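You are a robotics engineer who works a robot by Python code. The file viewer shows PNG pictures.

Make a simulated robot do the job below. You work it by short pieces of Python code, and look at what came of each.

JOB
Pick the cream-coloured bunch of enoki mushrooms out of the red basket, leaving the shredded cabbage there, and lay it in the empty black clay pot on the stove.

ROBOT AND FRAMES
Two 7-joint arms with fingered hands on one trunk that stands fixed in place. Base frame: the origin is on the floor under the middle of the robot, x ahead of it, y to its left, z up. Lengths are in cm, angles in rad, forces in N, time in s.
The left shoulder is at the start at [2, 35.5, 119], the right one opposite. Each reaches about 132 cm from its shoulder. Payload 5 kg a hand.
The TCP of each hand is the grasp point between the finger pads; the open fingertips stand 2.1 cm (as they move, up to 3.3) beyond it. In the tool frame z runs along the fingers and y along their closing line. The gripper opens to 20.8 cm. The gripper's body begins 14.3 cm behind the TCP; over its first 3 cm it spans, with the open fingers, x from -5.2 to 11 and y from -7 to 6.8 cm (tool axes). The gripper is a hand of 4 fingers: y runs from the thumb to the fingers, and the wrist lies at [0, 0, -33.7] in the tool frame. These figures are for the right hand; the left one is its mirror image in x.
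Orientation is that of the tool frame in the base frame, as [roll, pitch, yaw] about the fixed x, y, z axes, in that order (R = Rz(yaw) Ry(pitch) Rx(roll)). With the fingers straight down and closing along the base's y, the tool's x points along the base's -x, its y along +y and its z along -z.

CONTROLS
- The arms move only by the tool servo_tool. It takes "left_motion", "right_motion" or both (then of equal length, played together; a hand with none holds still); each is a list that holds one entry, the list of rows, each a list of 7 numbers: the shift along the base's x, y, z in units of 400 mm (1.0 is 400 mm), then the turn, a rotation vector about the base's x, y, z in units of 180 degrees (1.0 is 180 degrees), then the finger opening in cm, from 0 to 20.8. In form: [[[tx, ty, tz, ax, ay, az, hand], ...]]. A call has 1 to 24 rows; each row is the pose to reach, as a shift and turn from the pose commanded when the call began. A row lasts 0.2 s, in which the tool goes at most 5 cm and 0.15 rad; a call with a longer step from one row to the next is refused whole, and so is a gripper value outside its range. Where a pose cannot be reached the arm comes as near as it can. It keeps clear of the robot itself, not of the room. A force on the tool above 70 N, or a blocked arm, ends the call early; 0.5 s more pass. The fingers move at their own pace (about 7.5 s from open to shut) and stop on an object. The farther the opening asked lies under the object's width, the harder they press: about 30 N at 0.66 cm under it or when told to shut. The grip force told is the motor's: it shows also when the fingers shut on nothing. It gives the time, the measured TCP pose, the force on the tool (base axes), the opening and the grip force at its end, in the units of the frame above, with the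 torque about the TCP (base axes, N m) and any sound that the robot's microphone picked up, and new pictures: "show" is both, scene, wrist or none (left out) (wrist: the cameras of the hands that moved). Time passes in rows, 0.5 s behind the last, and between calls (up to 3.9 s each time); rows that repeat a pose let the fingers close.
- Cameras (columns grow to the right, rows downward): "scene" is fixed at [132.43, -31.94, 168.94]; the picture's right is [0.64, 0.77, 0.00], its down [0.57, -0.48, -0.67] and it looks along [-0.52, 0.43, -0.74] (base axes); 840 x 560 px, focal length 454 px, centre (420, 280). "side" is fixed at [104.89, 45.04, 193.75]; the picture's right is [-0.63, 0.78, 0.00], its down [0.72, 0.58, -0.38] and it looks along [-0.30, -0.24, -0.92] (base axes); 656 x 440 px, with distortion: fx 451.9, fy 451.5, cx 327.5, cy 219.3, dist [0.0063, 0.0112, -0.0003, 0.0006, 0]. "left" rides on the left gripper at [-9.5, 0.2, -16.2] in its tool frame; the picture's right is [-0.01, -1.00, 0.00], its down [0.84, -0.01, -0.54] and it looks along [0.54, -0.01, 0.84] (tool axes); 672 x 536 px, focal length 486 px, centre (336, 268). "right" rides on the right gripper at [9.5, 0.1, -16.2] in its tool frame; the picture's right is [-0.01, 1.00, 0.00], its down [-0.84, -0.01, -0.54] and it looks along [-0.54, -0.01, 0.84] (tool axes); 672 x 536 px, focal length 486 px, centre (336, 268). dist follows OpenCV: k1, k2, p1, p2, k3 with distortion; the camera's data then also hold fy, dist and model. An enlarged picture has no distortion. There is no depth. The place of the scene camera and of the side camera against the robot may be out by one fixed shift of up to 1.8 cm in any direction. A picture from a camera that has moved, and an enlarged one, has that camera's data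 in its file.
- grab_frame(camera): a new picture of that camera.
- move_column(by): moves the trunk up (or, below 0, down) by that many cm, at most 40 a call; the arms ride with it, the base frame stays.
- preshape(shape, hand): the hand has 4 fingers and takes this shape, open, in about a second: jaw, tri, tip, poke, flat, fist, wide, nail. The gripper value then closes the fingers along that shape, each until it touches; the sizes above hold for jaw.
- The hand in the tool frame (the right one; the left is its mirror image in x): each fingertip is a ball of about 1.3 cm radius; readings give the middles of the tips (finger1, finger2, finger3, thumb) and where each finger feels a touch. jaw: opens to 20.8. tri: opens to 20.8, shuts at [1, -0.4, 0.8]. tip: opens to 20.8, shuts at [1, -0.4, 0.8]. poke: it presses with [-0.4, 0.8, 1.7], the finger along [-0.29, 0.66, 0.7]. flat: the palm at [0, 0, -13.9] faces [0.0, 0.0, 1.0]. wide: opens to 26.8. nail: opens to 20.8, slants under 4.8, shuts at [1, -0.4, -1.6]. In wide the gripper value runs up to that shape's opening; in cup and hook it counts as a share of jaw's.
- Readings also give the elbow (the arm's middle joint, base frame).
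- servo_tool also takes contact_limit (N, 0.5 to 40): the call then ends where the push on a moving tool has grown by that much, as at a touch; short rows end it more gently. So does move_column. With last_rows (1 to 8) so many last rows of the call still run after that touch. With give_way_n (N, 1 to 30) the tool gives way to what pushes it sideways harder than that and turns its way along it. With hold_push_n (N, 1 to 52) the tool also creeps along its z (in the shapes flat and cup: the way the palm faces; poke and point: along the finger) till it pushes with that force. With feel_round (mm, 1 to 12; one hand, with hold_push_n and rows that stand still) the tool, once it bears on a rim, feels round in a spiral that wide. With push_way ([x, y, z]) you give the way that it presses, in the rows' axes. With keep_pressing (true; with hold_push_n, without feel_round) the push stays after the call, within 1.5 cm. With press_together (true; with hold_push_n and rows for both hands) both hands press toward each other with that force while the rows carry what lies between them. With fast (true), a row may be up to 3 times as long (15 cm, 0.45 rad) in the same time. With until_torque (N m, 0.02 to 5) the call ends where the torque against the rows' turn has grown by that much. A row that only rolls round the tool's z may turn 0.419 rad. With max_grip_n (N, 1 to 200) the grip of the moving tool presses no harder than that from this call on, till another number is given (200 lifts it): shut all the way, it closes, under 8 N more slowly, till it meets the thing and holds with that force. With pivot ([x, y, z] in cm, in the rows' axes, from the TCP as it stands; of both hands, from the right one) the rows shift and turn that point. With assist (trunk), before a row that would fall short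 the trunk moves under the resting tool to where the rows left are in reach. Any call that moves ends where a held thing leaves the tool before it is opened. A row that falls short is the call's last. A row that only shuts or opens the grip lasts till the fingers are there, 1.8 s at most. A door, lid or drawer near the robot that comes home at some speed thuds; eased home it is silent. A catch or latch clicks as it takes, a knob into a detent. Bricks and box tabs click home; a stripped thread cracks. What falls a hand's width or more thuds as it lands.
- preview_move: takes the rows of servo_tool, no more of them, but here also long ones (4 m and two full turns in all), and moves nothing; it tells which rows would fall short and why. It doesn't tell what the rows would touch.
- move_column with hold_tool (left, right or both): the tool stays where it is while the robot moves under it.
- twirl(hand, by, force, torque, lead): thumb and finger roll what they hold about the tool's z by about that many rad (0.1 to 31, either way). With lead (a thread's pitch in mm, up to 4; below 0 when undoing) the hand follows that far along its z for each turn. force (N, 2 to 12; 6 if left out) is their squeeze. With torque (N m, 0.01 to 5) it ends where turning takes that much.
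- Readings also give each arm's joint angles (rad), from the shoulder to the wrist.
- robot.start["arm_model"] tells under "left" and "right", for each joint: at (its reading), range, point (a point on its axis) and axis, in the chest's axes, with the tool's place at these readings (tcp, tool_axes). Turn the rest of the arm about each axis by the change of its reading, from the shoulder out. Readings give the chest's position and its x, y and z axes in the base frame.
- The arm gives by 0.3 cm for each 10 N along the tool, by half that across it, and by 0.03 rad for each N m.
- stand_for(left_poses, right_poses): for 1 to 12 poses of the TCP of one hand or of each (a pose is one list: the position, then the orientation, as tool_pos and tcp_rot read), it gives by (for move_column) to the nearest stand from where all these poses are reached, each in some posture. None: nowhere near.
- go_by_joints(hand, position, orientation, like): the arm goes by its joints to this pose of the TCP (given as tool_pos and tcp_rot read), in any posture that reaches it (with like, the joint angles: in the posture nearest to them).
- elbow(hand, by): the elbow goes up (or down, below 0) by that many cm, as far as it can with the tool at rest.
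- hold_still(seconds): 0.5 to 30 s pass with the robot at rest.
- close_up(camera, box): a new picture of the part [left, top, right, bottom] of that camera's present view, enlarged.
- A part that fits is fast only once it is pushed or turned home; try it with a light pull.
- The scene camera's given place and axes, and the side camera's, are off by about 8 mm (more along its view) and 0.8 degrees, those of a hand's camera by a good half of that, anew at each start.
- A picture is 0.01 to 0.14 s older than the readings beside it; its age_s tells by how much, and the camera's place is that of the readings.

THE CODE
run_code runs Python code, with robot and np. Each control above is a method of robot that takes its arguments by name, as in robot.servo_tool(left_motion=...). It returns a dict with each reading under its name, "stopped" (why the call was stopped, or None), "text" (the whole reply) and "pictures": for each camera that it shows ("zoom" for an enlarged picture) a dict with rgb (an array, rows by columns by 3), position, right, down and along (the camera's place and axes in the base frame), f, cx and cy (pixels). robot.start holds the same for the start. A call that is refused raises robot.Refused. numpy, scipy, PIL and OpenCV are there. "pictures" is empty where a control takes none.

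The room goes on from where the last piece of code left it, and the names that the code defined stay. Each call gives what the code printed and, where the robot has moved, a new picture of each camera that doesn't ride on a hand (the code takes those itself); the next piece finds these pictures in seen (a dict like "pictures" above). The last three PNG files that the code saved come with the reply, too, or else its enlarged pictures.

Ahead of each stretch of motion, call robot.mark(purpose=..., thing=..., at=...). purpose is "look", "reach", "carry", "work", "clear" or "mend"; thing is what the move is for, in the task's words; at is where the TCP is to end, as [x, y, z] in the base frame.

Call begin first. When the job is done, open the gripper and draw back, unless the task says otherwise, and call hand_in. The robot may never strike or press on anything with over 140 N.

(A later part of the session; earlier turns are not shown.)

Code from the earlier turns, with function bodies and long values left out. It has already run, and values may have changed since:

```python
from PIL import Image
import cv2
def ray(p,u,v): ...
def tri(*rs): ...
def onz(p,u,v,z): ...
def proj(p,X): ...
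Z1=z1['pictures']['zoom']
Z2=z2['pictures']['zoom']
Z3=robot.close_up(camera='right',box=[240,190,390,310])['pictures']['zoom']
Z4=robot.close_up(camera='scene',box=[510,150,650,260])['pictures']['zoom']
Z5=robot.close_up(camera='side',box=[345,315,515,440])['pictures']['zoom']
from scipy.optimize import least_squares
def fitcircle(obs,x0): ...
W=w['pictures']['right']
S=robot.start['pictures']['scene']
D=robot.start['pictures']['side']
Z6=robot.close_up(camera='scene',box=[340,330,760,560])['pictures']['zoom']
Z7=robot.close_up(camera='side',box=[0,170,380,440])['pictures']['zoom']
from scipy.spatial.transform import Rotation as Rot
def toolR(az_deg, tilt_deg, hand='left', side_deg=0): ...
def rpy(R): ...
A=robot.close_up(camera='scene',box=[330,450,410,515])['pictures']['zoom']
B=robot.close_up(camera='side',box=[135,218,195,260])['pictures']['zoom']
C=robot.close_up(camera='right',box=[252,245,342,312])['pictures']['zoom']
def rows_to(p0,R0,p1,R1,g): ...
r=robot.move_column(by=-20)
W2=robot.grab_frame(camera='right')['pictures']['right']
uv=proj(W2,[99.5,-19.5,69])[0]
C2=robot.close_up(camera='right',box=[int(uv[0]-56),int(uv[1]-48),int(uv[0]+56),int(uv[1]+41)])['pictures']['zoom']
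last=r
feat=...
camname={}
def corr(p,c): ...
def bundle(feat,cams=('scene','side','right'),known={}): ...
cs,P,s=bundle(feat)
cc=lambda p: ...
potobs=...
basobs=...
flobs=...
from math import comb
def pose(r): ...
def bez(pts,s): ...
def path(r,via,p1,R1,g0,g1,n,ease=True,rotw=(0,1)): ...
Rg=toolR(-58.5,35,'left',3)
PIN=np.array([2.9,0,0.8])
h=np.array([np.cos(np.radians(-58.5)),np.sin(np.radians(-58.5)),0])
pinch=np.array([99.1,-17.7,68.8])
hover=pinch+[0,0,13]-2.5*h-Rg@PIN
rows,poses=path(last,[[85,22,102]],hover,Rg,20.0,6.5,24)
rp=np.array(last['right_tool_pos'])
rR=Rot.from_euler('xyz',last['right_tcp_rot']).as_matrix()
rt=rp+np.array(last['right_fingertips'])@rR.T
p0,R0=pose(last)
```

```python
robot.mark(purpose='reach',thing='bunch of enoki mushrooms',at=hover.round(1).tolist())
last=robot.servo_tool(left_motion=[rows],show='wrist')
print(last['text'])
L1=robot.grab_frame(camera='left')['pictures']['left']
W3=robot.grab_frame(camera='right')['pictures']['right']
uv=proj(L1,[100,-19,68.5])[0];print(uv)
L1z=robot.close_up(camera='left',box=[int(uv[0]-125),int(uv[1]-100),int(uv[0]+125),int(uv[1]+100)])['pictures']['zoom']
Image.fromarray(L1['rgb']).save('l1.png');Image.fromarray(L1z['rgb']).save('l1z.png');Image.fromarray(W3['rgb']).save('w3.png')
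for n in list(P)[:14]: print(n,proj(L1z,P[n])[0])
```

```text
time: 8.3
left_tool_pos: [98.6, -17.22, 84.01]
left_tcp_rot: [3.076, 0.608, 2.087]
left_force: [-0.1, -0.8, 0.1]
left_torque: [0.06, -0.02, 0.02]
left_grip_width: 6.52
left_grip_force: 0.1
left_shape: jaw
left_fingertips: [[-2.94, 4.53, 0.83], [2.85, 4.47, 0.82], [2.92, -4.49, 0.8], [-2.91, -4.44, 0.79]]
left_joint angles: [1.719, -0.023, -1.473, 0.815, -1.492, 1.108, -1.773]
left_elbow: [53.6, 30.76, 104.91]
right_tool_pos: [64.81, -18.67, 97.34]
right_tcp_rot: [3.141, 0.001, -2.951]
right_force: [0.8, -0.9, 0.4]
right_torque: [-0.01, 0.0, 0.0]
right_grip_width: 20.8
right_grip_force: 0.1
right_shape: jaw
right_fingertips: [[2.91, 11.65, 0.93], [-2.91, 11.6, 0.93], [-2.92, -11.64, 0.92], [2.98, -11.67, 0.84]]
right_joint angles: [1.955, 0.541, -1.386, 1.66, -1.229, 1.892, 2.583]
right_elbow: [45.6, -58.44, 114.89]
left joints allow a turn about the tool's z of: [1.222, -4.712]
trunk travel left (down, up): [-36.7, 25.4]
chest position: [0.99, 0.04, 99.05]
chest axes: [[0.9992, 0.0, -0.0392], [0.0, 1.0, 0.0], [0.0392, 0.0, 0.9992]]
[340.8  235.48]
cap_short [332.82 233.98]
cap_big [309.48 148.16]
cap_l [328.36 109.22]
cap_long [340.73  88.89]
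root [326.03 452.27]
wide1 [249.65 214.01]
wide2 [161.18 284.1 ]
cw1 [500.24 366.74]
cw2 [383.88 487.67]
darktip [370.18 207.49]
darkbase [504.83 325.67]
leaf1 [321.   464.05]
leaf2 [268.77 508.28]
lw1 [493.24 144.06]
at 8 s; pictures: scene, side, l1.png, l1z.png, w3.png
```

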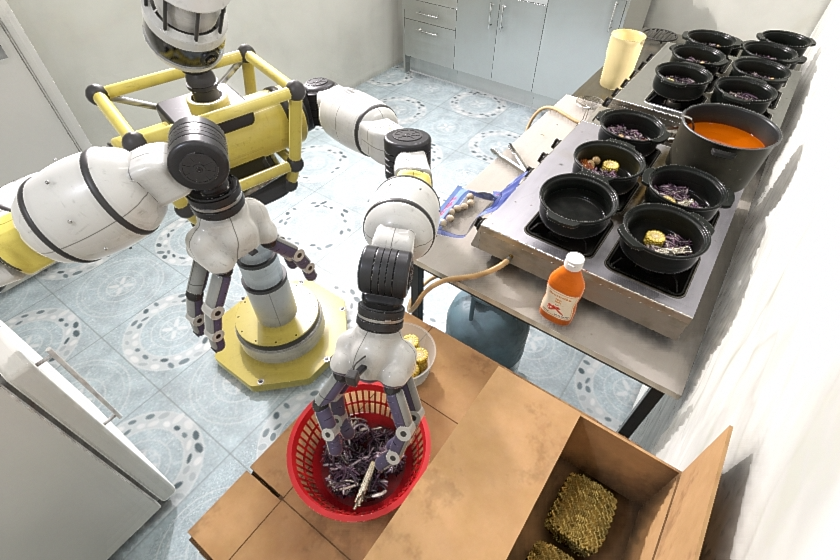

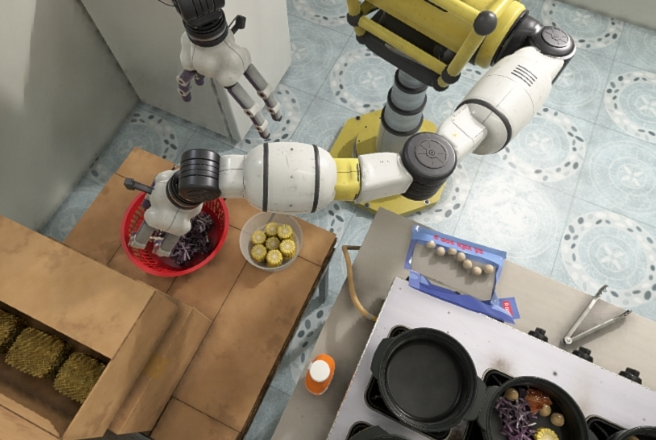

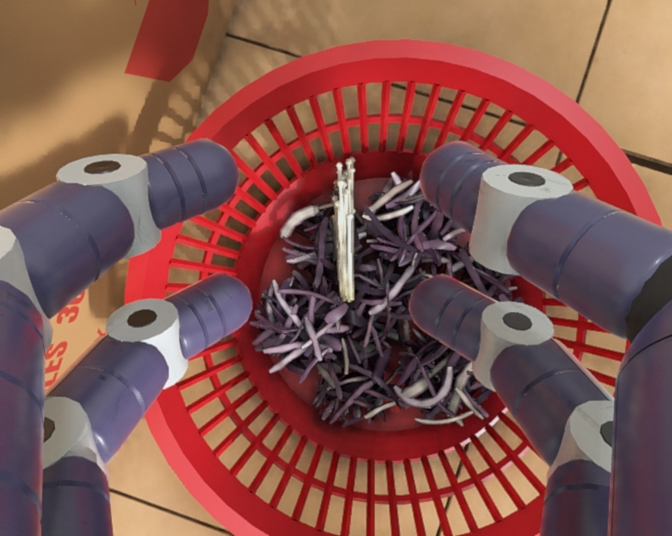

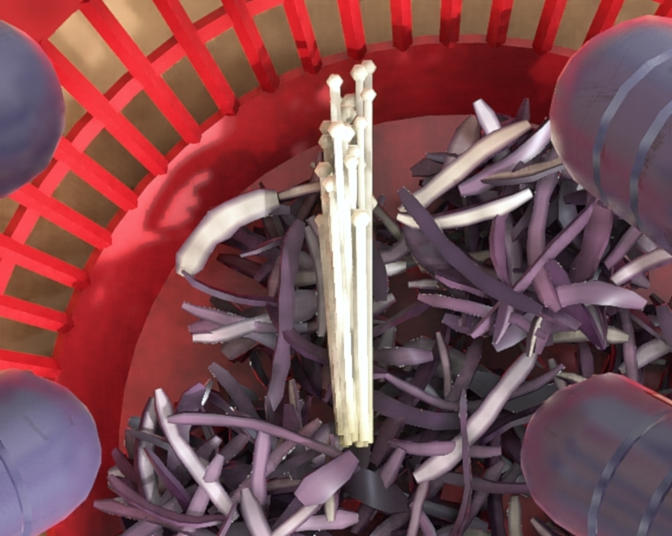

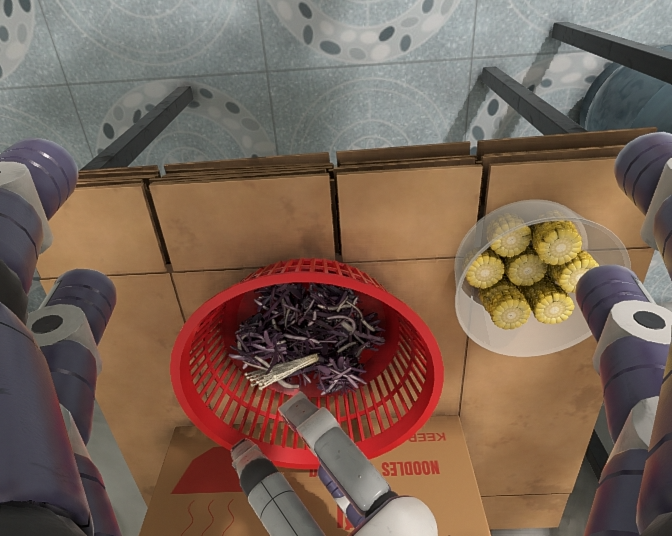

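```python
camname[id(L1)]='left';camname[id(L1z)]='left';camname[id(W3)]='right'
for n,uv in dict(cap_short=(361,218),cap_big=(337,130),cap_l=(359,73),cap_long=(368,66),root=(355,443),wide1=(277,201),wide2=(183,272),cw1=(532,358),cw2=(417,478),darktip=(402,189),darkbase=(543,313),leaf1=(355,455),leaf2=(299,498),lw1=(528,125)).items():
    feat[n].append((L1z,)+uv)
def tips(r):
    p,R=pose(r);return p+np.array(r['left_fingertips'])@R.T
T1=tips(last);print(T1,proj(L1z,T1))
E=robot.close_up(camera='scene',box=[305,400,445,493])['pictures']['zoom'];camname[id(E)]='scene'
F=robot.close_up(camera='right',box=[215,370,345,474])['pictures']['zoom'];camname[id(F)]='right'
def overlay(p,q,T,name,r=1.3):
    im=p['rgb'].copy()
    for t in T:
        d=t-q['position'];d/=np.linalg.norm(d);a=np.cross(d,[0,0,1.]);a/=np.linalg.norm(a);b=np.cross(d,a)
        c=proj(q,np.array([t+r*(np.cos(k)*a+np.sin(k)*b) for k in np.linspace(0,6.283,40)]))
        cv2.polylines(im,[c.round().astype(np.int32)],True,(0,255,0),1)
    Image.fromarray(im).save(name)
overlay(E,cc(E),T1,'e.png');overlay(F,cc(F),T1,'f.png');overlay(L1,L1,T1,'l1o.png')
print(proj(cc(E),T1),proj(cc(F),T1))
for n in list(P)[:14]:
    if feat[n][-1][0] is L1z: print(n,np.array(feat[n][-1][1:])-proj(L1z,P[n])[0])
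```

```text
[[103.92 -17.32  85.25]
 [101.52 -13.22  81.95]
 [ 93.87 -17.86  81.45]
 [ 96.28 -21.99  84.79]] [[-11.3   91.62]
 [ 37.57 434.09]
 [592.81 443.82]
 [641.97 102.73]]
[[421.89 370.97]
 [486.86 269.74]
 [235.84 191.54]
 [155.58 285.08]] [[335.74 744.89]
 [559.64 542.36]
 [383.29 253.66]
 [130.1  463.94]]
cap_short [ 28.18 -15.98]
cap_big [ 27.52 -18.16]
cap_l [ 30.64 -36.22]
cap_long [ 27.27 -22.89]
root [28.97 -9.27]
wide1 [ 27.35 -13.01]
wide2 [ 21.82 -12.1 ]
cw1 [31.76 -8.74]
cw2 [33.12 -9.67]
darktip [ 31.82 -18.49]
darkbase [ 38.17 -12.67]
leaf1 [34.   -9.05]
leaf2 [ 30.23 -10.28]
lw1 [ 34.76 -19.06]
at 8 s; pictures: e.png, f.png, l1o.png
```

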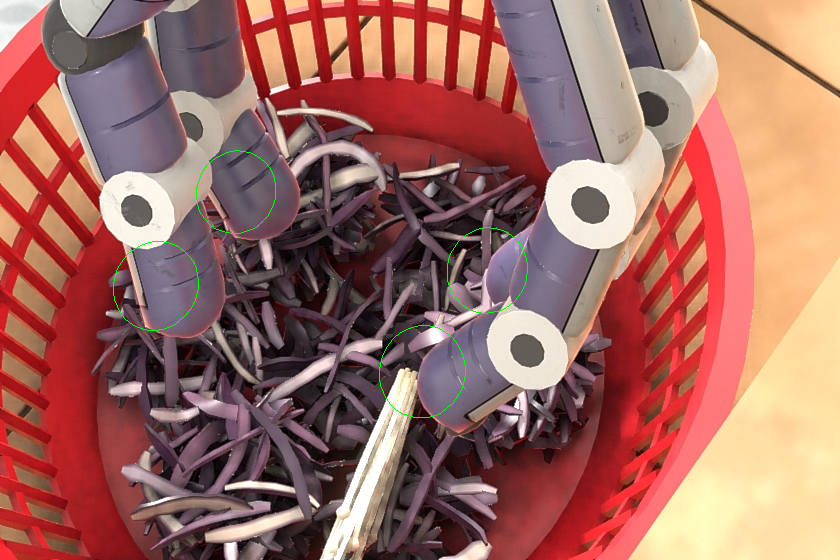

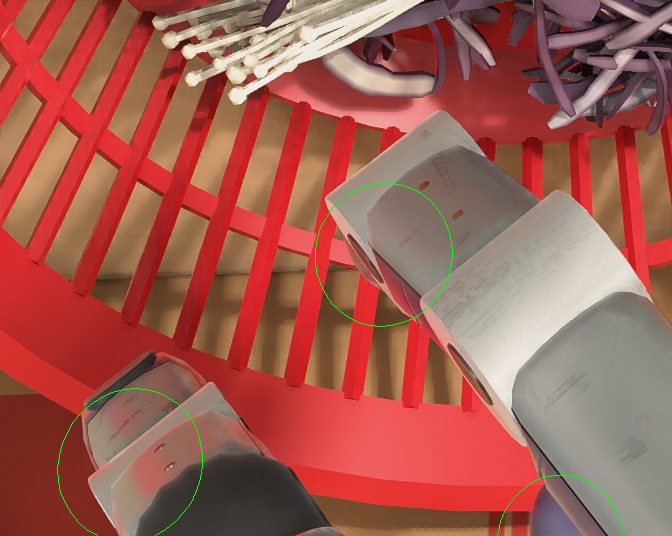

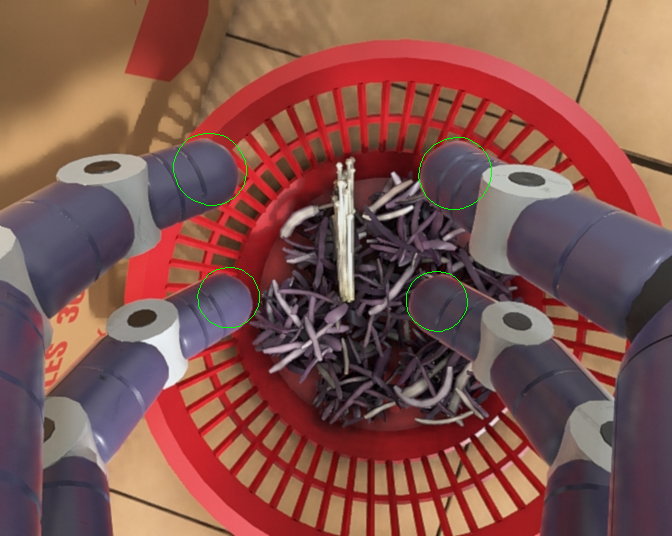

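```python
known=[(E,461,391,T1[0]),(E,526,281,T1[1]),(E,258,198,T1[2]),(E,181,293,T1[3]),
       (L1z,-30,108,T1[0]),(L1z,19,450,T1[1]),(L1z,602,454,T1[2]),(L1z,645,113,T1[3]),(F,154,426,T1[3])]
def bundle2(feat,known,cams=('scene','side','right','left')):
    names=list(feat)
    X0=np.array([tri(*[ray(*o) for o in feat[n]])[0] for n in names]);nc=len(cams)
    def res(x):
        cs=dict(zip(cams,x[:6*nc].reshape(nc,6)));X=x[6*nc:].reshape(-1,3);out=[];cache={}
        def cp(p):
            if id(p) not in cache: cache[id(p)]=corr(p,cs[camname[id(p)]])
            return cache[id(p)]
        for n,Q in zip(names,X):
            for p,u,v in feat[n]:
                o,d=ray(cp(p),u,v);dist=np.linalg.norm(Q-o)
                out+=list(np.cross(Q-o,d)/np.hypot(0.1,2*dist/p['f']))
        for p,u,v,Q in known:
            o,d=ray(cp(p),u,v);out+=list(np.cross(Q-o,d)/0.25)
        for n in cams:
            k=n in('scene','side')
            out+=list(cs[n][:3]/(0.9 if k else .35))+list(cs[n][3:]/(np.radians(.6 if k else .4)))
        return out
    s=least_squares(res,np.r_[np.zeros(6*nc),X0.ravel()],loss='soft_l1',x_scale='jac')
    return dict(zip(cams,s.x[:6*nc].reshape(nc,6))),dict(zip(names,s.x[6*nc:].reshape(-1,3))),s
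cs,P,s=bundle2(feat,known)
print(s.cost,{k:(v[:3],np.degrees(v[3:])) for k,v in cs.items()})
for n in P: print(n,P[n])
for n,o,x0 in (('pot',potobs,[88,57,99,10]),('basket',basobs,[95,-17,76,15]),('floor',flobs,[95,-17,67,9])):
    print(n,fitcircle([(cc(p),u) for p,u in o],x0))
# enoki outline in plan, and its top and bottom lines from the oblique view
for uv in ((323,280),(374,280),(329,350),(374,350),(337,430),(373,430)): print(uv,onz(cc(L1z),*uv,P['root'][2]+.2))
a=onz(cc(L1z),355,430,P['root'][2]);b=onz(cc(L1z),347,200,P['root'][2]+.4);ax=(b-a);ax[2]=0;ax/=np.linalg.norm(ax);nrm=np.array([-ax[1],ax[0],0]);print(np.degrees(np.arctan2(ax[1],ax[0])))
for uv in ((550,198),(565,236),(440,231),(462,282),(370,250),(395,318),(310,268),(335,350)):
    o,d=ray(cc(C2),*uv);q=o+d*((a-o)@nrm)/(d@nrm);print(uv,q,((q-P['root'])@ax).round(1))
```

```text
22.582673750922044 {'scene': (array([-0.28,  0.13, -0.08]), array([0.24, 0.3 , 0.1 ])), 'side': (array([0.21, 0.17, 0.49]), array([-0.17,  0.27, -0.1 ])), 'right': (array([-0.67,  0.21, -1.06]), array([0.01, 0.56, 0.45])), 'left': (array([ 0.04, -0.14,  0.24]), array([-0.16, -0.05,  0.17]))}
cap_short [100.03 -20.31  70.27]
cap_big [101.61 -21.77  70.99]
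cap_l [101.81 -22.99  70.53]
cap_long [102.17 -23.98  68.39]
root [ 97.2  -15.43  68.99]
wide1 [102.42 -19.76  68.27]
wide2 [103.51 -16.85  68.08]
cw1 [ 94.5  -19.8   68.74]
cw2 [ 95.37 -15.45  68.27]
darktip [ 99.53 -21.36  70.71]
darkbase [ 95.03 -20.65  70.39]
leaf1 [ 97.1  -15.21  70.74]
leaf2 [ 97.64 -13.57  70.71]
lw1 [ 97.75 -24.39  70.58]
tcorner [65.67 17.88 65.8 ]
tcorner2 [ 82.58 -52.35  64.37]
flap [109.74   4.52 102.83]
hinge [123.95   8.12 102.45]
cap [100.34  40.18  98.3 ]
pot (array([88.13, 57.62, 99.55,  9.86]), np.float64(0.78))
basket (array([ 94.74, -16.55,  76.15,  14.84]), np.float64(0.22))
floor (array([ 94.7 , -16.52,  66.49,   9.48]), np.float64(0.22))
(323, 280) [100.12 -18.54  69.19]
(374, 280) [ 99.01 -19.24  69.19]
(329, 350) [ 99.04 -17.1   69.19]
(374, 350) [ 98.06 -17.71  69.19]
(337, 430) [ 97.77 -15.48  69.19]
(373, 430) [ 97.   -15.97  69.19]
-56.00505218647097
(550, 198) [ 97.33 -15.64  68.3 ] 0.2
(565, 236) [ 97.12 -15.33  69.63] -0.1
(440, 231) [ 98.79 -17.8   68.15] 2.9
(462, 282) [ 98.44 -17.29  69.95] 2.2
(370, 250) [ 99.74 -19.21  67.98] 4.5
(395, 318) [ 99.3  -18.56  70.34] 3.8
(310, 268) [100.56 -20.42  67.89] 6.0
(335, 350) [100.07 -19.7   70.69] 5.1
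at 8 s; pictures: none, as the robot has not moved
```

```python
p,R=pose(last)
for n,e,l in (('f1 distal',(527,353),(100,167)),('f2 middle',(650,108),(40,428)),('thumb distal',(137,208),(527,179))):
    q=tri(ray(cc(E),*e),ray(cc(L1),*l));print(n,(q[0]-p)@R,q[1])
for n,e in (('f1 middle',(589,204)),('thumb middle',(70,48))):
    o,d=ray(cc(E),*e);o=(o-p)@R;d=d@R;print(n,o+d*(-4.2-o[0])/d[0])
```

```text
f1 distal [-4.06  7.09 -1.7 ] [0.04, 0.04]
f2 middle [ 1.86  8.25 -6.87] [0.14, 0.14]
thumb distal [-4.09 -5.78 -2.49] [0.06, 0.06]
f1 middle [-4.2   8.31 -7.09]
thumb middle [-4.2  -8.53 -7.22]
at 8 s; pictures: none, as the robot has not moved
```

```python
Rg=toolR(-60,35,'left',0)
h=np.array([np.cos(np.radians(-56)),np.sin(np.radians(-56)),0])
pinch=np.array([98.72,-17.65,69.1])
tgt=pinch+[0,0,3.6]-0.3*h-Rg@PIN
rows,poses=path(last,[],tgt,Rg,6.0,2.4,9)
robot.mark(purpose='reach',thing='bunch of enoki mushrooms',at=(pinch-Rg@PIN).round(1).tolist())
last=robot.servo_tool(left_motion=[rows])
def rep(r):
    print('\n'.join(l for l in r['text'].split('\n') if not l.startswith(('right','trunk','chest axes'))),'| stopped:',r['stopped']);print(tips(r))
rep(last);print(tgt)
def zoomat(cam,X,wd):
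    f=robot.grab_frame(camera=cam)['pictures'][cam];camname[id(f)]=cam;keep.append(f)
    uv=proj(cc(f),X)[0];H,Wd=f['rgb'].shape[:2];ht=wd*H/Wd
    l=int(np.clip(uv[0]-wd/2,0,Wd-wd));t=int(np.clip(uv[1]-ht/2,0,H-ht))
    z=robot.close_up(camera=cam,box=[l,t,int(l+wd),int(t+ht)])['pictures']['zoom'];camname[id(z)]=cam;keep.append(z);return z
keep=[]
T2=tips(last)
L2=zoomat('left',pinch+h,420);E2=zoomat('scene',pinch+[0,0,3],160);F2=zoomat('right',pinch+[0,0,3],230)
overlay(L2,cc(L2),list(T2[1:3])+list(T2[1:3]-[0,0,3.6]+.3*h),'l2.png');overlay(E2,cc(E2),T2,'e2.png');overlay(F2,cc(F2),T2,'f2.png')
print(proj(cc(L2),pinch),proj(cc(L2),P['root']),proj(cc(L2),P['cap_short']),proj(cc(L2),P['cap_big']))
```

```text
max step cm 1.43 rad 0.01
time: 10.6
left_tool_pos: [99.64, -19.15, 75.11]
left_tcp_rot: [-3.139, 0.612, 2.095]
left_force: [-1.0, 0.6, -0.4]
left_torque: [0.0, 0.01, 0.02]
left_grip_width: 2.18
left_grip_force: 0.1
left_shape: jaw
left_fingertips: [[-2.94, 1.91, 0.69], [2.9, 1.86, 0.71], [2.9, -1.94, 0.66], [-2.9, -2.29, 0.73]]
left_joint angles: [1.614, -0.089, -1.459, 0.675, -1.466, 1.059, -1.901]
left_elbow: [53.32, 27.4, 99.29]
left joints allow a turn about the tool's z of: [1.047, -4.887]
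chest position: [1.0, 0.04, 99.04] | stopped: None
[[102.7  -20.62  76.23]
 [100.27 -16.52  72.86]
 [ 96.96 -18.39  72.91]
 [ 99.05 -22.71  76.18]]
[ 99.51 -19.06  75.02]
[[339.38 301.57]] [[345.38 387.82]] [[346.91 202.66]] [[325.44 128.96]]
at 11 s; pictures: scene, side, l2.png, e2.png, f2.png
```

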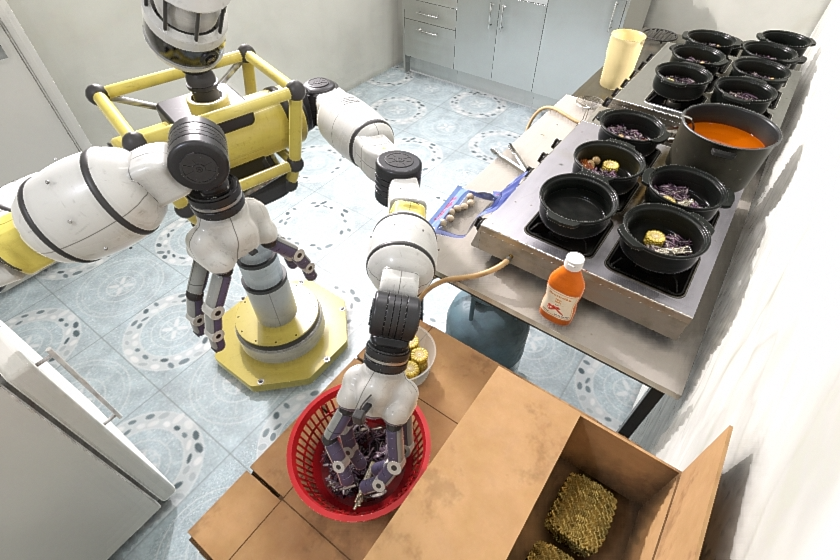

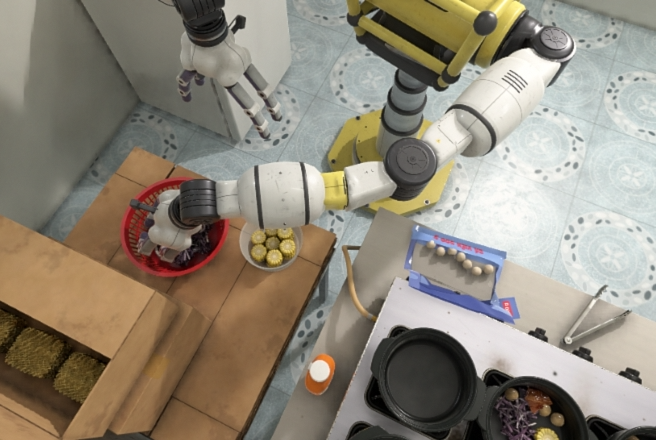

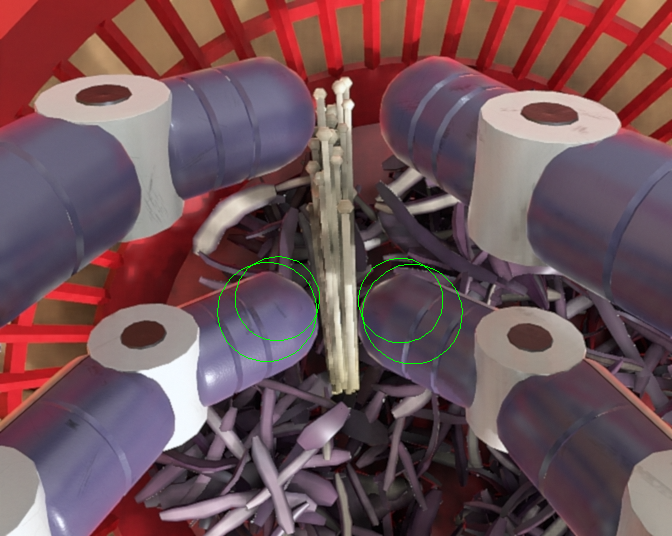

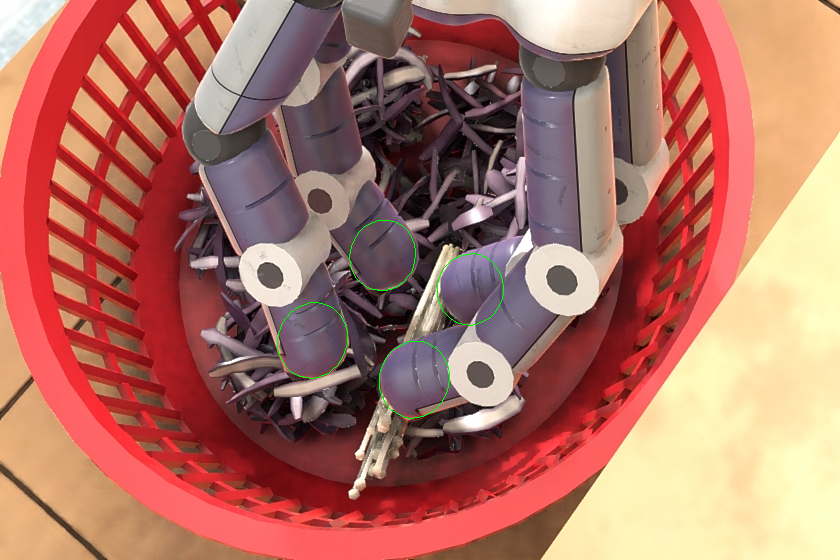

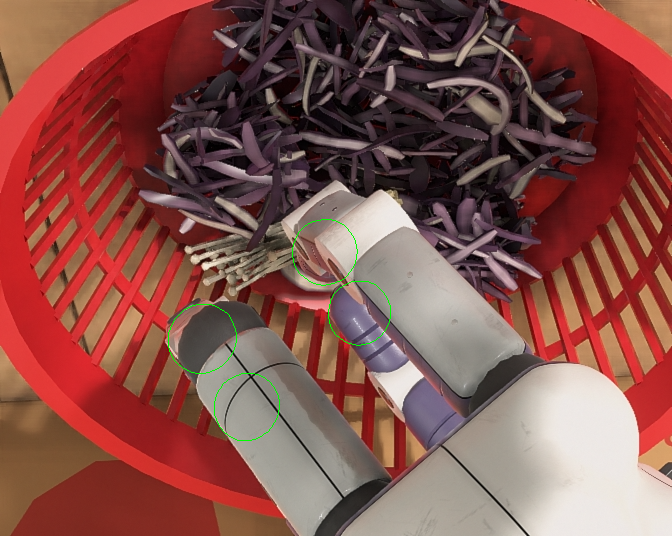

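```python
L2b=zoomat('left',pinch+h,420)
overlay(L2b,cc(L2b),T2,'l2.png')
g=robot.grab_frame(camera='left');print({k:v for k,v in g.items() if k!='pictures'})
print(robot.preview_move(left_motion=[[[0,0,0,0,0,0,2.4]]])['text'])
```

```text
{'stopped': None, 'text': 'taken', 'taken': ''}
every row is in reach
left fingertips at the last pose, as now bent (base frame): [[102.6, -20.6, 76.2], [100.2, -16.4, 72.8], [96.9, -18.3, 72.8], [98.9, -22.6, 76.2]]
at 11 s; pictures: scene, side, l2.png
```

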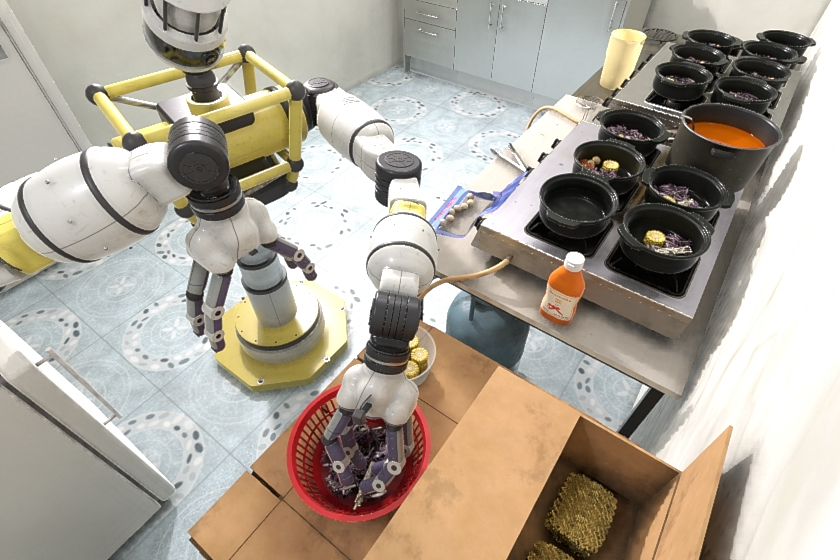

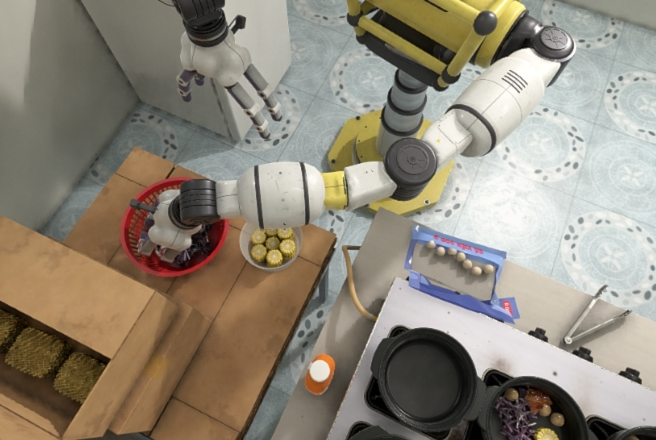

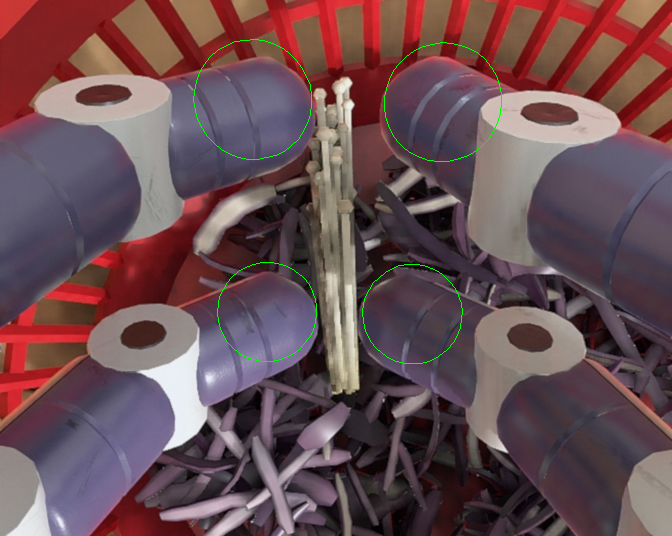

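```python
d=np.array([0,0,-3.7])+0.3*h
us=[.1,.25,.42,.58,.72,.84,.93,1]
rows=[[float(v) for v in list(d*u/40)+[0,0,0,3.2]] for u in us]
robot.mark(purpose='reach',thing='bunch of enoki mushrooms',at=(tgt+d).round(1).tolist())
last=robot.servo_tool(left_motion=[rows],contact_limit=4)
rep(last)
T3=tips(last)
L3=zoomat('left',pinch+h,420);E3=zoomat('scene',pinch+[0,0,3],160);F3=zoomat('right',pinch+[0,0,3],230)
for n,z in (('l3',L3),('e3',E3),('f3',F3)): Image.fromarray(z['rgb']).save(n+'.png')
```

```text
time: 12.6
left_tool_pos: [99.74, -19.28, 72.5]
left_tcp_rot: [3.14, 0.609, 2.093]
left_force: [0.1, -0.7, 2.3]
left_torque: [0.03, -0.05, -0.01]
left_grip_width: 3.27
left_grip_force: 0.1
left_shape: jaw
left_fingertips: [[-2.79, 2.77, 0.75], [2.89, 2.75, 0.77], [2.9, -2.95, 0.78], [-2.85, -2.92, 0.75]]
left_touch: [-, [3.75, 2.64, 2.29], -, -]
left_joint angles: [1.59, -0.094, -1.468, 0.668, -1.477, 1.038, -1.908]
left_elbow: [53.43, 26.91, 98.38]
left joints allow a turn about the tool's z of: [1.047, -4.887]
chest position: [1.0, 0.05, 99.04]
stopped in row 7 (left hand): the force on the tool changed by as much as was asked; the commanded pose now lies on the row's line, as far along as the tool got | stopped: stopped in row 7 (left hand): the force on the tool changed by as much as was asked; the commanded pose now lies on the row's line, as far along as the tool got
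[[103.5  -20.25  73.48]
 [101.16 -16.23  70.22]
 [ 96.22 -19.08  70.2 ]
 [ 98.59 -23.14  73.51]]
at 13 s; pictures: scene, side, l3.png, e3.png, f3.png
```

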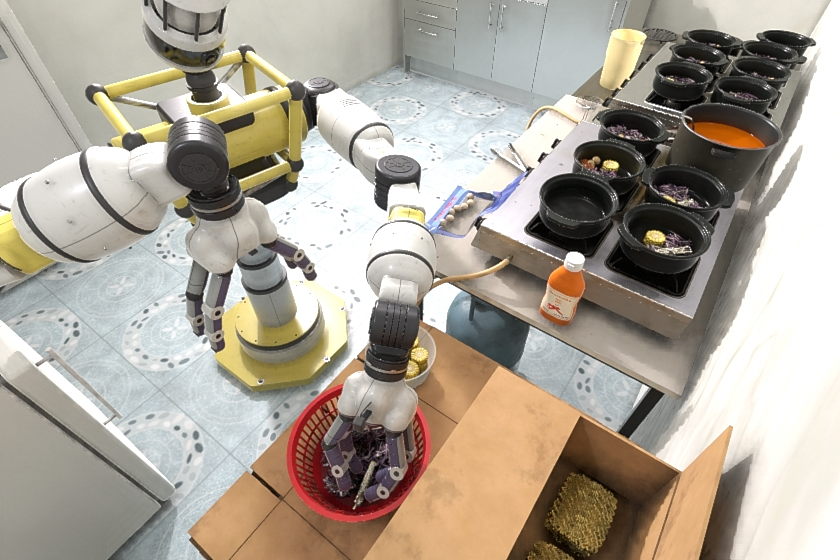

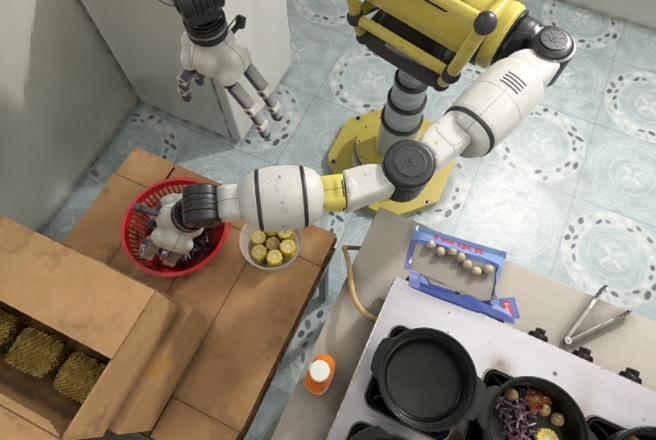

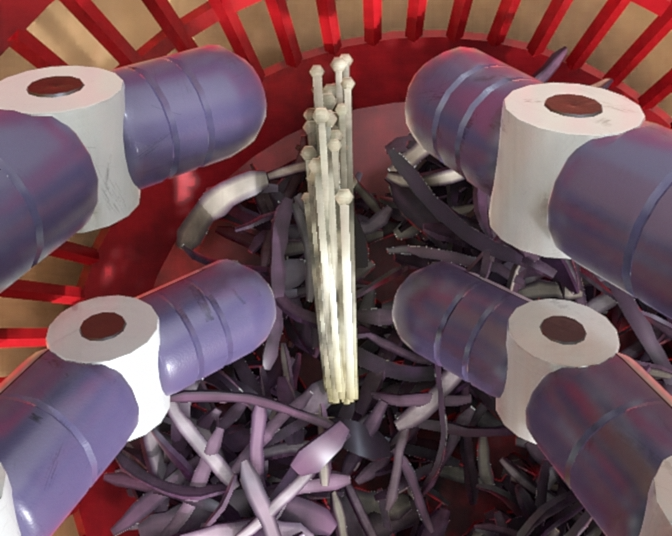

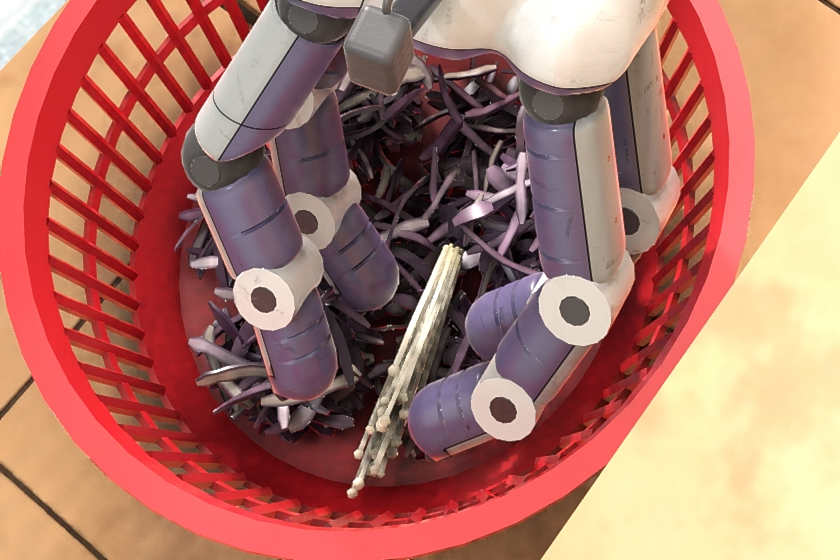

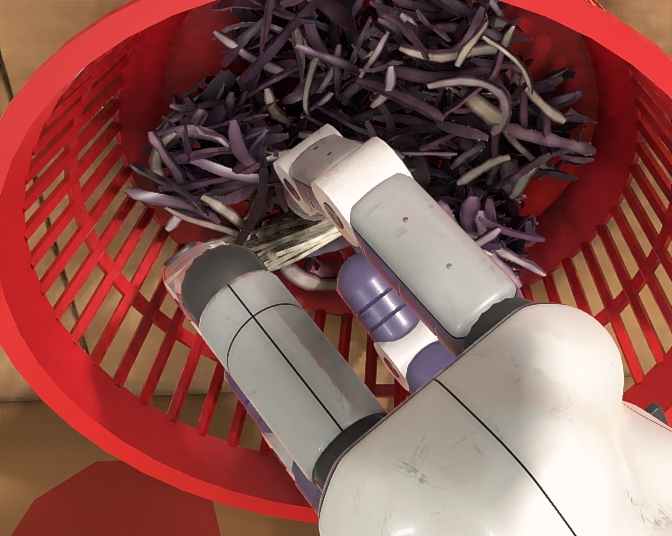

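```python
p,R=pose(last)
h60=np.array([.5,-np.sqrt(3)/2,0])
rv=h60*np.radians(9)
rows=[[0,0,0]+[float(v) for v in rv*u/np.pi]+[3.2] for u in (.25,.5,.75,1)]
robot.mark(purpose='reach',thing='bunch of enoki mushrooms',at=[99.4,-19.5,72.0])
last=robot.servo_tool(left_motion=[rows],pivot=(T3[1]-p).round(2).tolist(),contact_limit=5)
rep(last)
T4=tips(last)
L4=zoomat('left',pinch+h,420);E4=zoomat('scene',pinch+[0,0,3],160)
for n,z in (('l4',L4),('e4',E4)): Image.fromarray(z['rgb']).save(n+'.png')
```

```text
time: 14.2
left_tool_pos: [99.46, -19.45, 72.55]
left_tcp_rot: [2.995, 0.606, 2.007]
left_force: [0.2, 0.0, 2.3]
left_torque: [-0.02, 0.06, -0.02]
left_grip_width: 3.23
left_grip_force: 0.1
left_shape: jaw
left_fingertips: [[-2.79, 2.77, 0.75], [2.89, 2.75, 0.77], [2.88, -2.86, 0.84], [-2.85, -2.92, 0.75]]
left_touch: [-, -, [3.73, -2.98, 1.82], -]
left_joint angles: [1.611, -0.052, -1.543, 0.817, -1.581, 0.97, -1.794]
left_elbow: [54.01, 29.15, 98.98]
left joints allow a turn about the tool's z of: [1.222, -4.712]
chest position: [1.0, 0.05, 99.04]
stopped in row 4 (left hand): the force on the tool changed by as much as was asked; the commanded pose now lies on the row's line, as far along as the tool got | stopped: stopped in row 4 (left hand): the force on the tool changed by as much as was asked; the commanded pose now lies on the row's line, as far along as the tool got
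[[103.09 -20.5   73.86]
 [101.11 -16.29  70.61]
 [ 96.31 -19.09  69.88]
 [ 98.21 -23.35  73.21]]
at 14 s; pictures: scene, side, l4.png, e4.png
```

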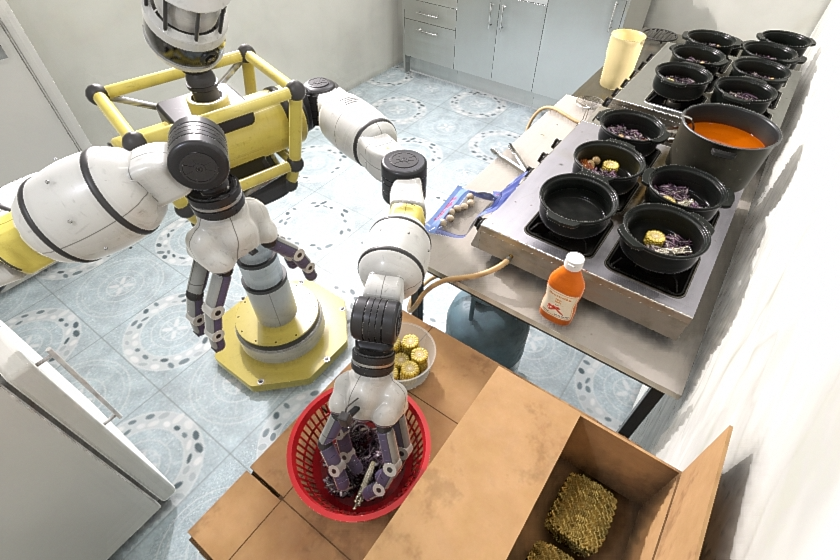

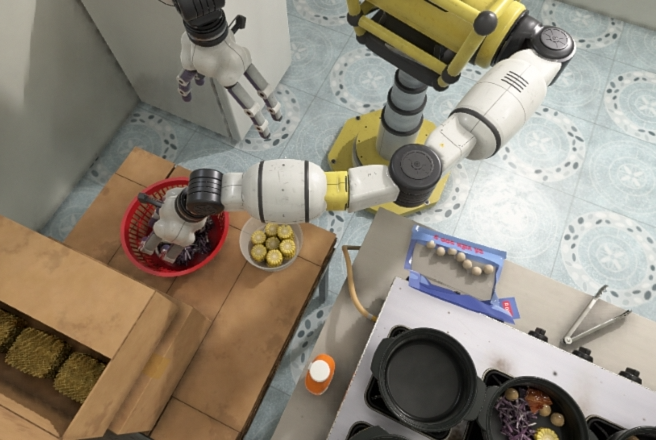

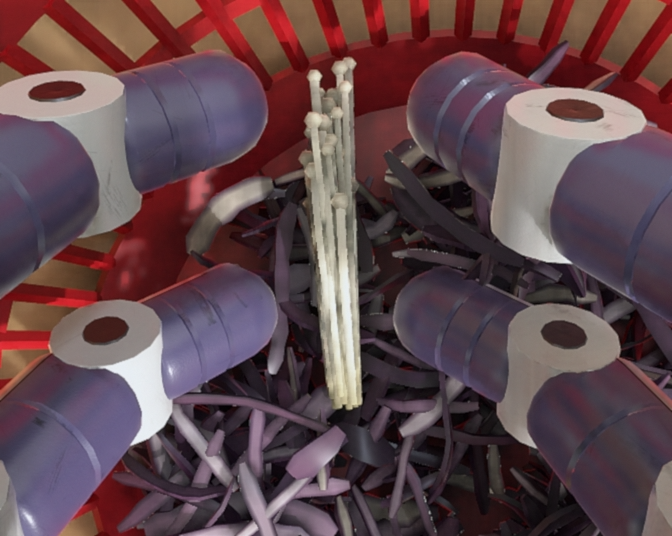

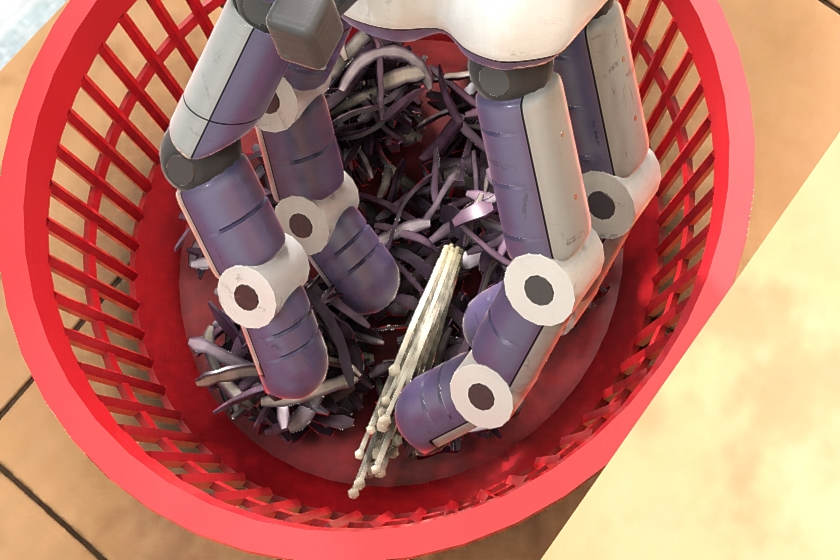

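```python
p,R=pose(last)
mid=(T4[1]+T4[2])/2
rv=h60*np.radians(-2)
way=[(.15,.15),(.5,.2),(.85,.15),(1,0),(1,-.2),(1,-.4),(1,-.6),(1,-.8),(1,-1.0)]
rows=[[float(v) for v in list((1.4*u*h+[0,0,dz])/40)+list(rv*u/np.pi)]+[2.85] for u,dz in way]
robot.mark(purpose='reach',thing='bunch of enoki mushrooms',at=(p+1.4*h-[0,0,.6]).round(1).tolist())
last=robot.servo_tool(left_motion=[rows],pivot=(mid-p).round(2).tolist(),contact_limit=4)
rep(last)
T5=tips(last)
L5=zoomat('left',pinch+h,420);E5=zoomat('scene',pinch+[0,0,3],160)
for n,z in (('l5',L5),('e5',E5)): Image.fromarray(z['rgb']).save(n+'.png')
```

```text
time: 16.1
left_tool_pos: [100.28, -20.53, 72.45]
left_tcp_rot: [3.037, 0.609, 2.031]
left_force: [0.1, 0.2, 3.1]
left_torque: [0.06, -0.04, 0.02]
left_grip_width: 2.83
left_grip_force: 0.0
left_shape: jaw
left_fingertips: [[-2.9, 2.72, 0.79], [2.87, 2.67, 0.92], [2.92, -2.69, 0.79], [-2.9, -2.69, 0.82]]
left_touch: [-, [3.73, 2.49, 2.42], -, -]
left_joint angles: [1.6, -0.106, -1.51, 0.698, -1.538, 0.991, -1.871]
left_elbow: [52.91, 26.39, 98.3]
left joints allow a turn about the tool's z of: [1.047, -4.887]
chest position: [1.0, 0.04, 99.04]
stopped in row 7 (left hand): the force on the tool changed by as much as was asked; the commanded pose now lies on the row's line, as far along as the tool got | stopped: stopped in row 7 (left hand): the force on the tool changed by as much as was asked; the commanded pose now lies on the row's line, as far along as the tool got
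[[103.96 -21.68  73.7 ]
 [101.86 -17.52  70.29]
 [ 97.16 -20.08  69.9 ]
 [ 99.29 -24.37  73.21]]
at 16 s; pictures: scene, side, l5.png, e5.png
```

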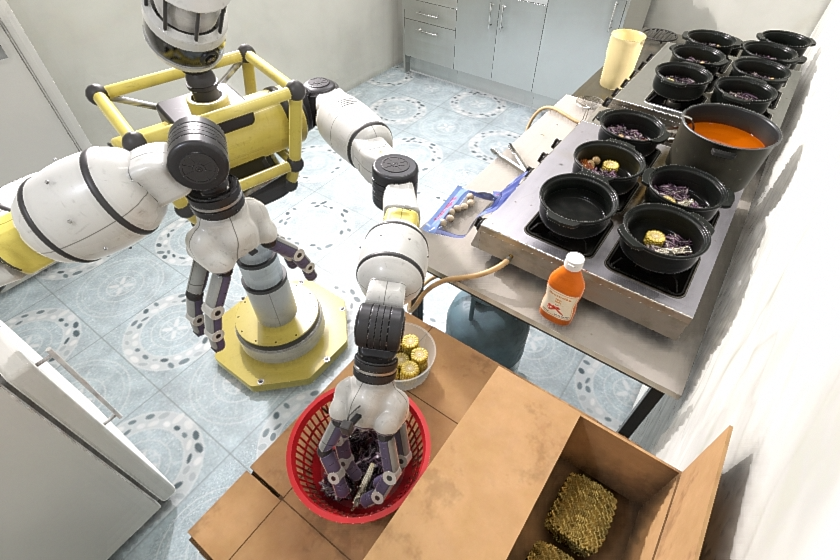

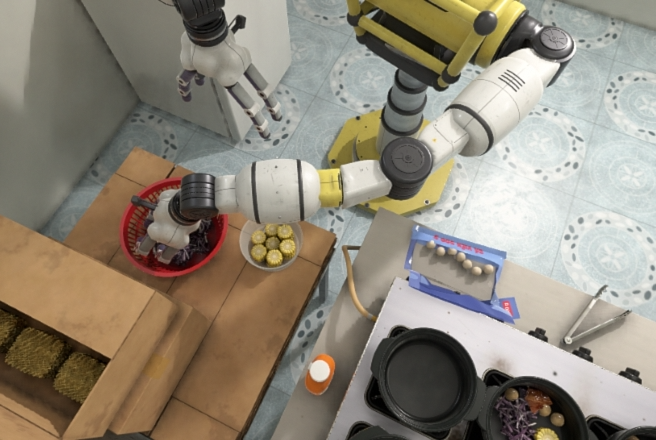

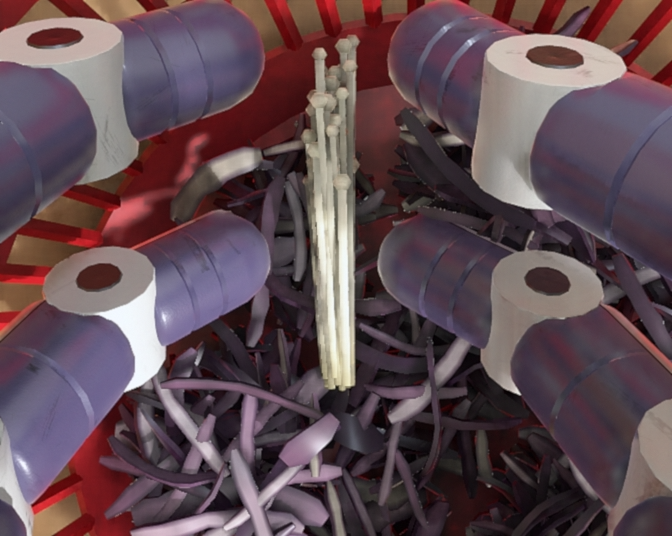

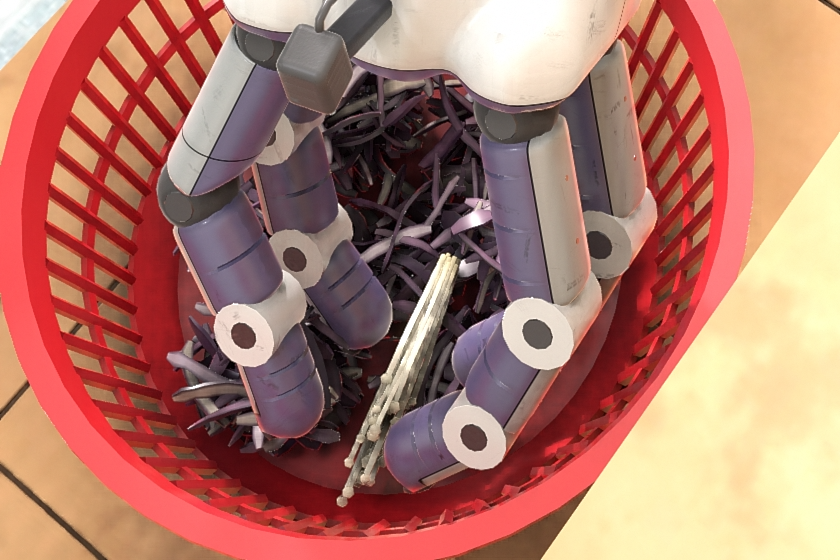

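```python
p,R=pose(last)
robot.mark(purpose='reach',thing='bunch of enoki mushrooms',at=p.round(1).tolist())
last=robot.servo_tool(left_motion=[[[0,0,0,0,0,0,0]]*3],max_grip_n=6,hold_push_n=2.5,push_way=[0,0,-1])
rep(last)
T6=tips(last)
L6=zoomat('left',pinch+h,420);E6=zoomat('scene',pinch+[0,0,3],160);F6=zoomat('right',pinch+[0,0,1],150)
for n,z in (('l6',L6),('e6',E6),('f6',F6)): Image.fromarray(z['rgb']).save(n+'.png')
```

```text
time: 18.2
left_tool_pos: [100.27, -20.48, 72.5]
left_tcp_rot: [3.041, 0.61, 2.03]
left_force: [0.4, -0.2, 1.5]
left_mean force: [-0.12, -0.21, 2.05]
left_torque: [0.01, 0.03, 0.02]
left_grip_width: 0.34
left_grip_force: 2.9
left_shape: jaw
left_fingertips: [[-2.88, 1.2, 0.81], [2.91, 1.77, 0.82], [2.88, -2.01, 0.95], [-2.91, -1.14, 0.76]]
left_touch: [-, [3.03, 0.91, 1.17], [3.0, -0.9, 0.89], -]
left_joint angles: [1.6, -0.105, -1.508, 0.698, -1.536, 0.991, -1.871]
left_elbow: [53.13, 26.68, 98.67]
left joints allow a turn about the tool's z of: [1.047, -4.887]
chest position: [1.0, 0.04, 99.04] | stopped: None
[[102.63 -22.38  73.59]
 [101.03 -17.85  70.31]
 [ 97.81 -19.8   69.91]
 [100.6  -23.53  73.45]]
at 18 s; pictures: scene, side, l6.png, e6.png, f6.png
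```

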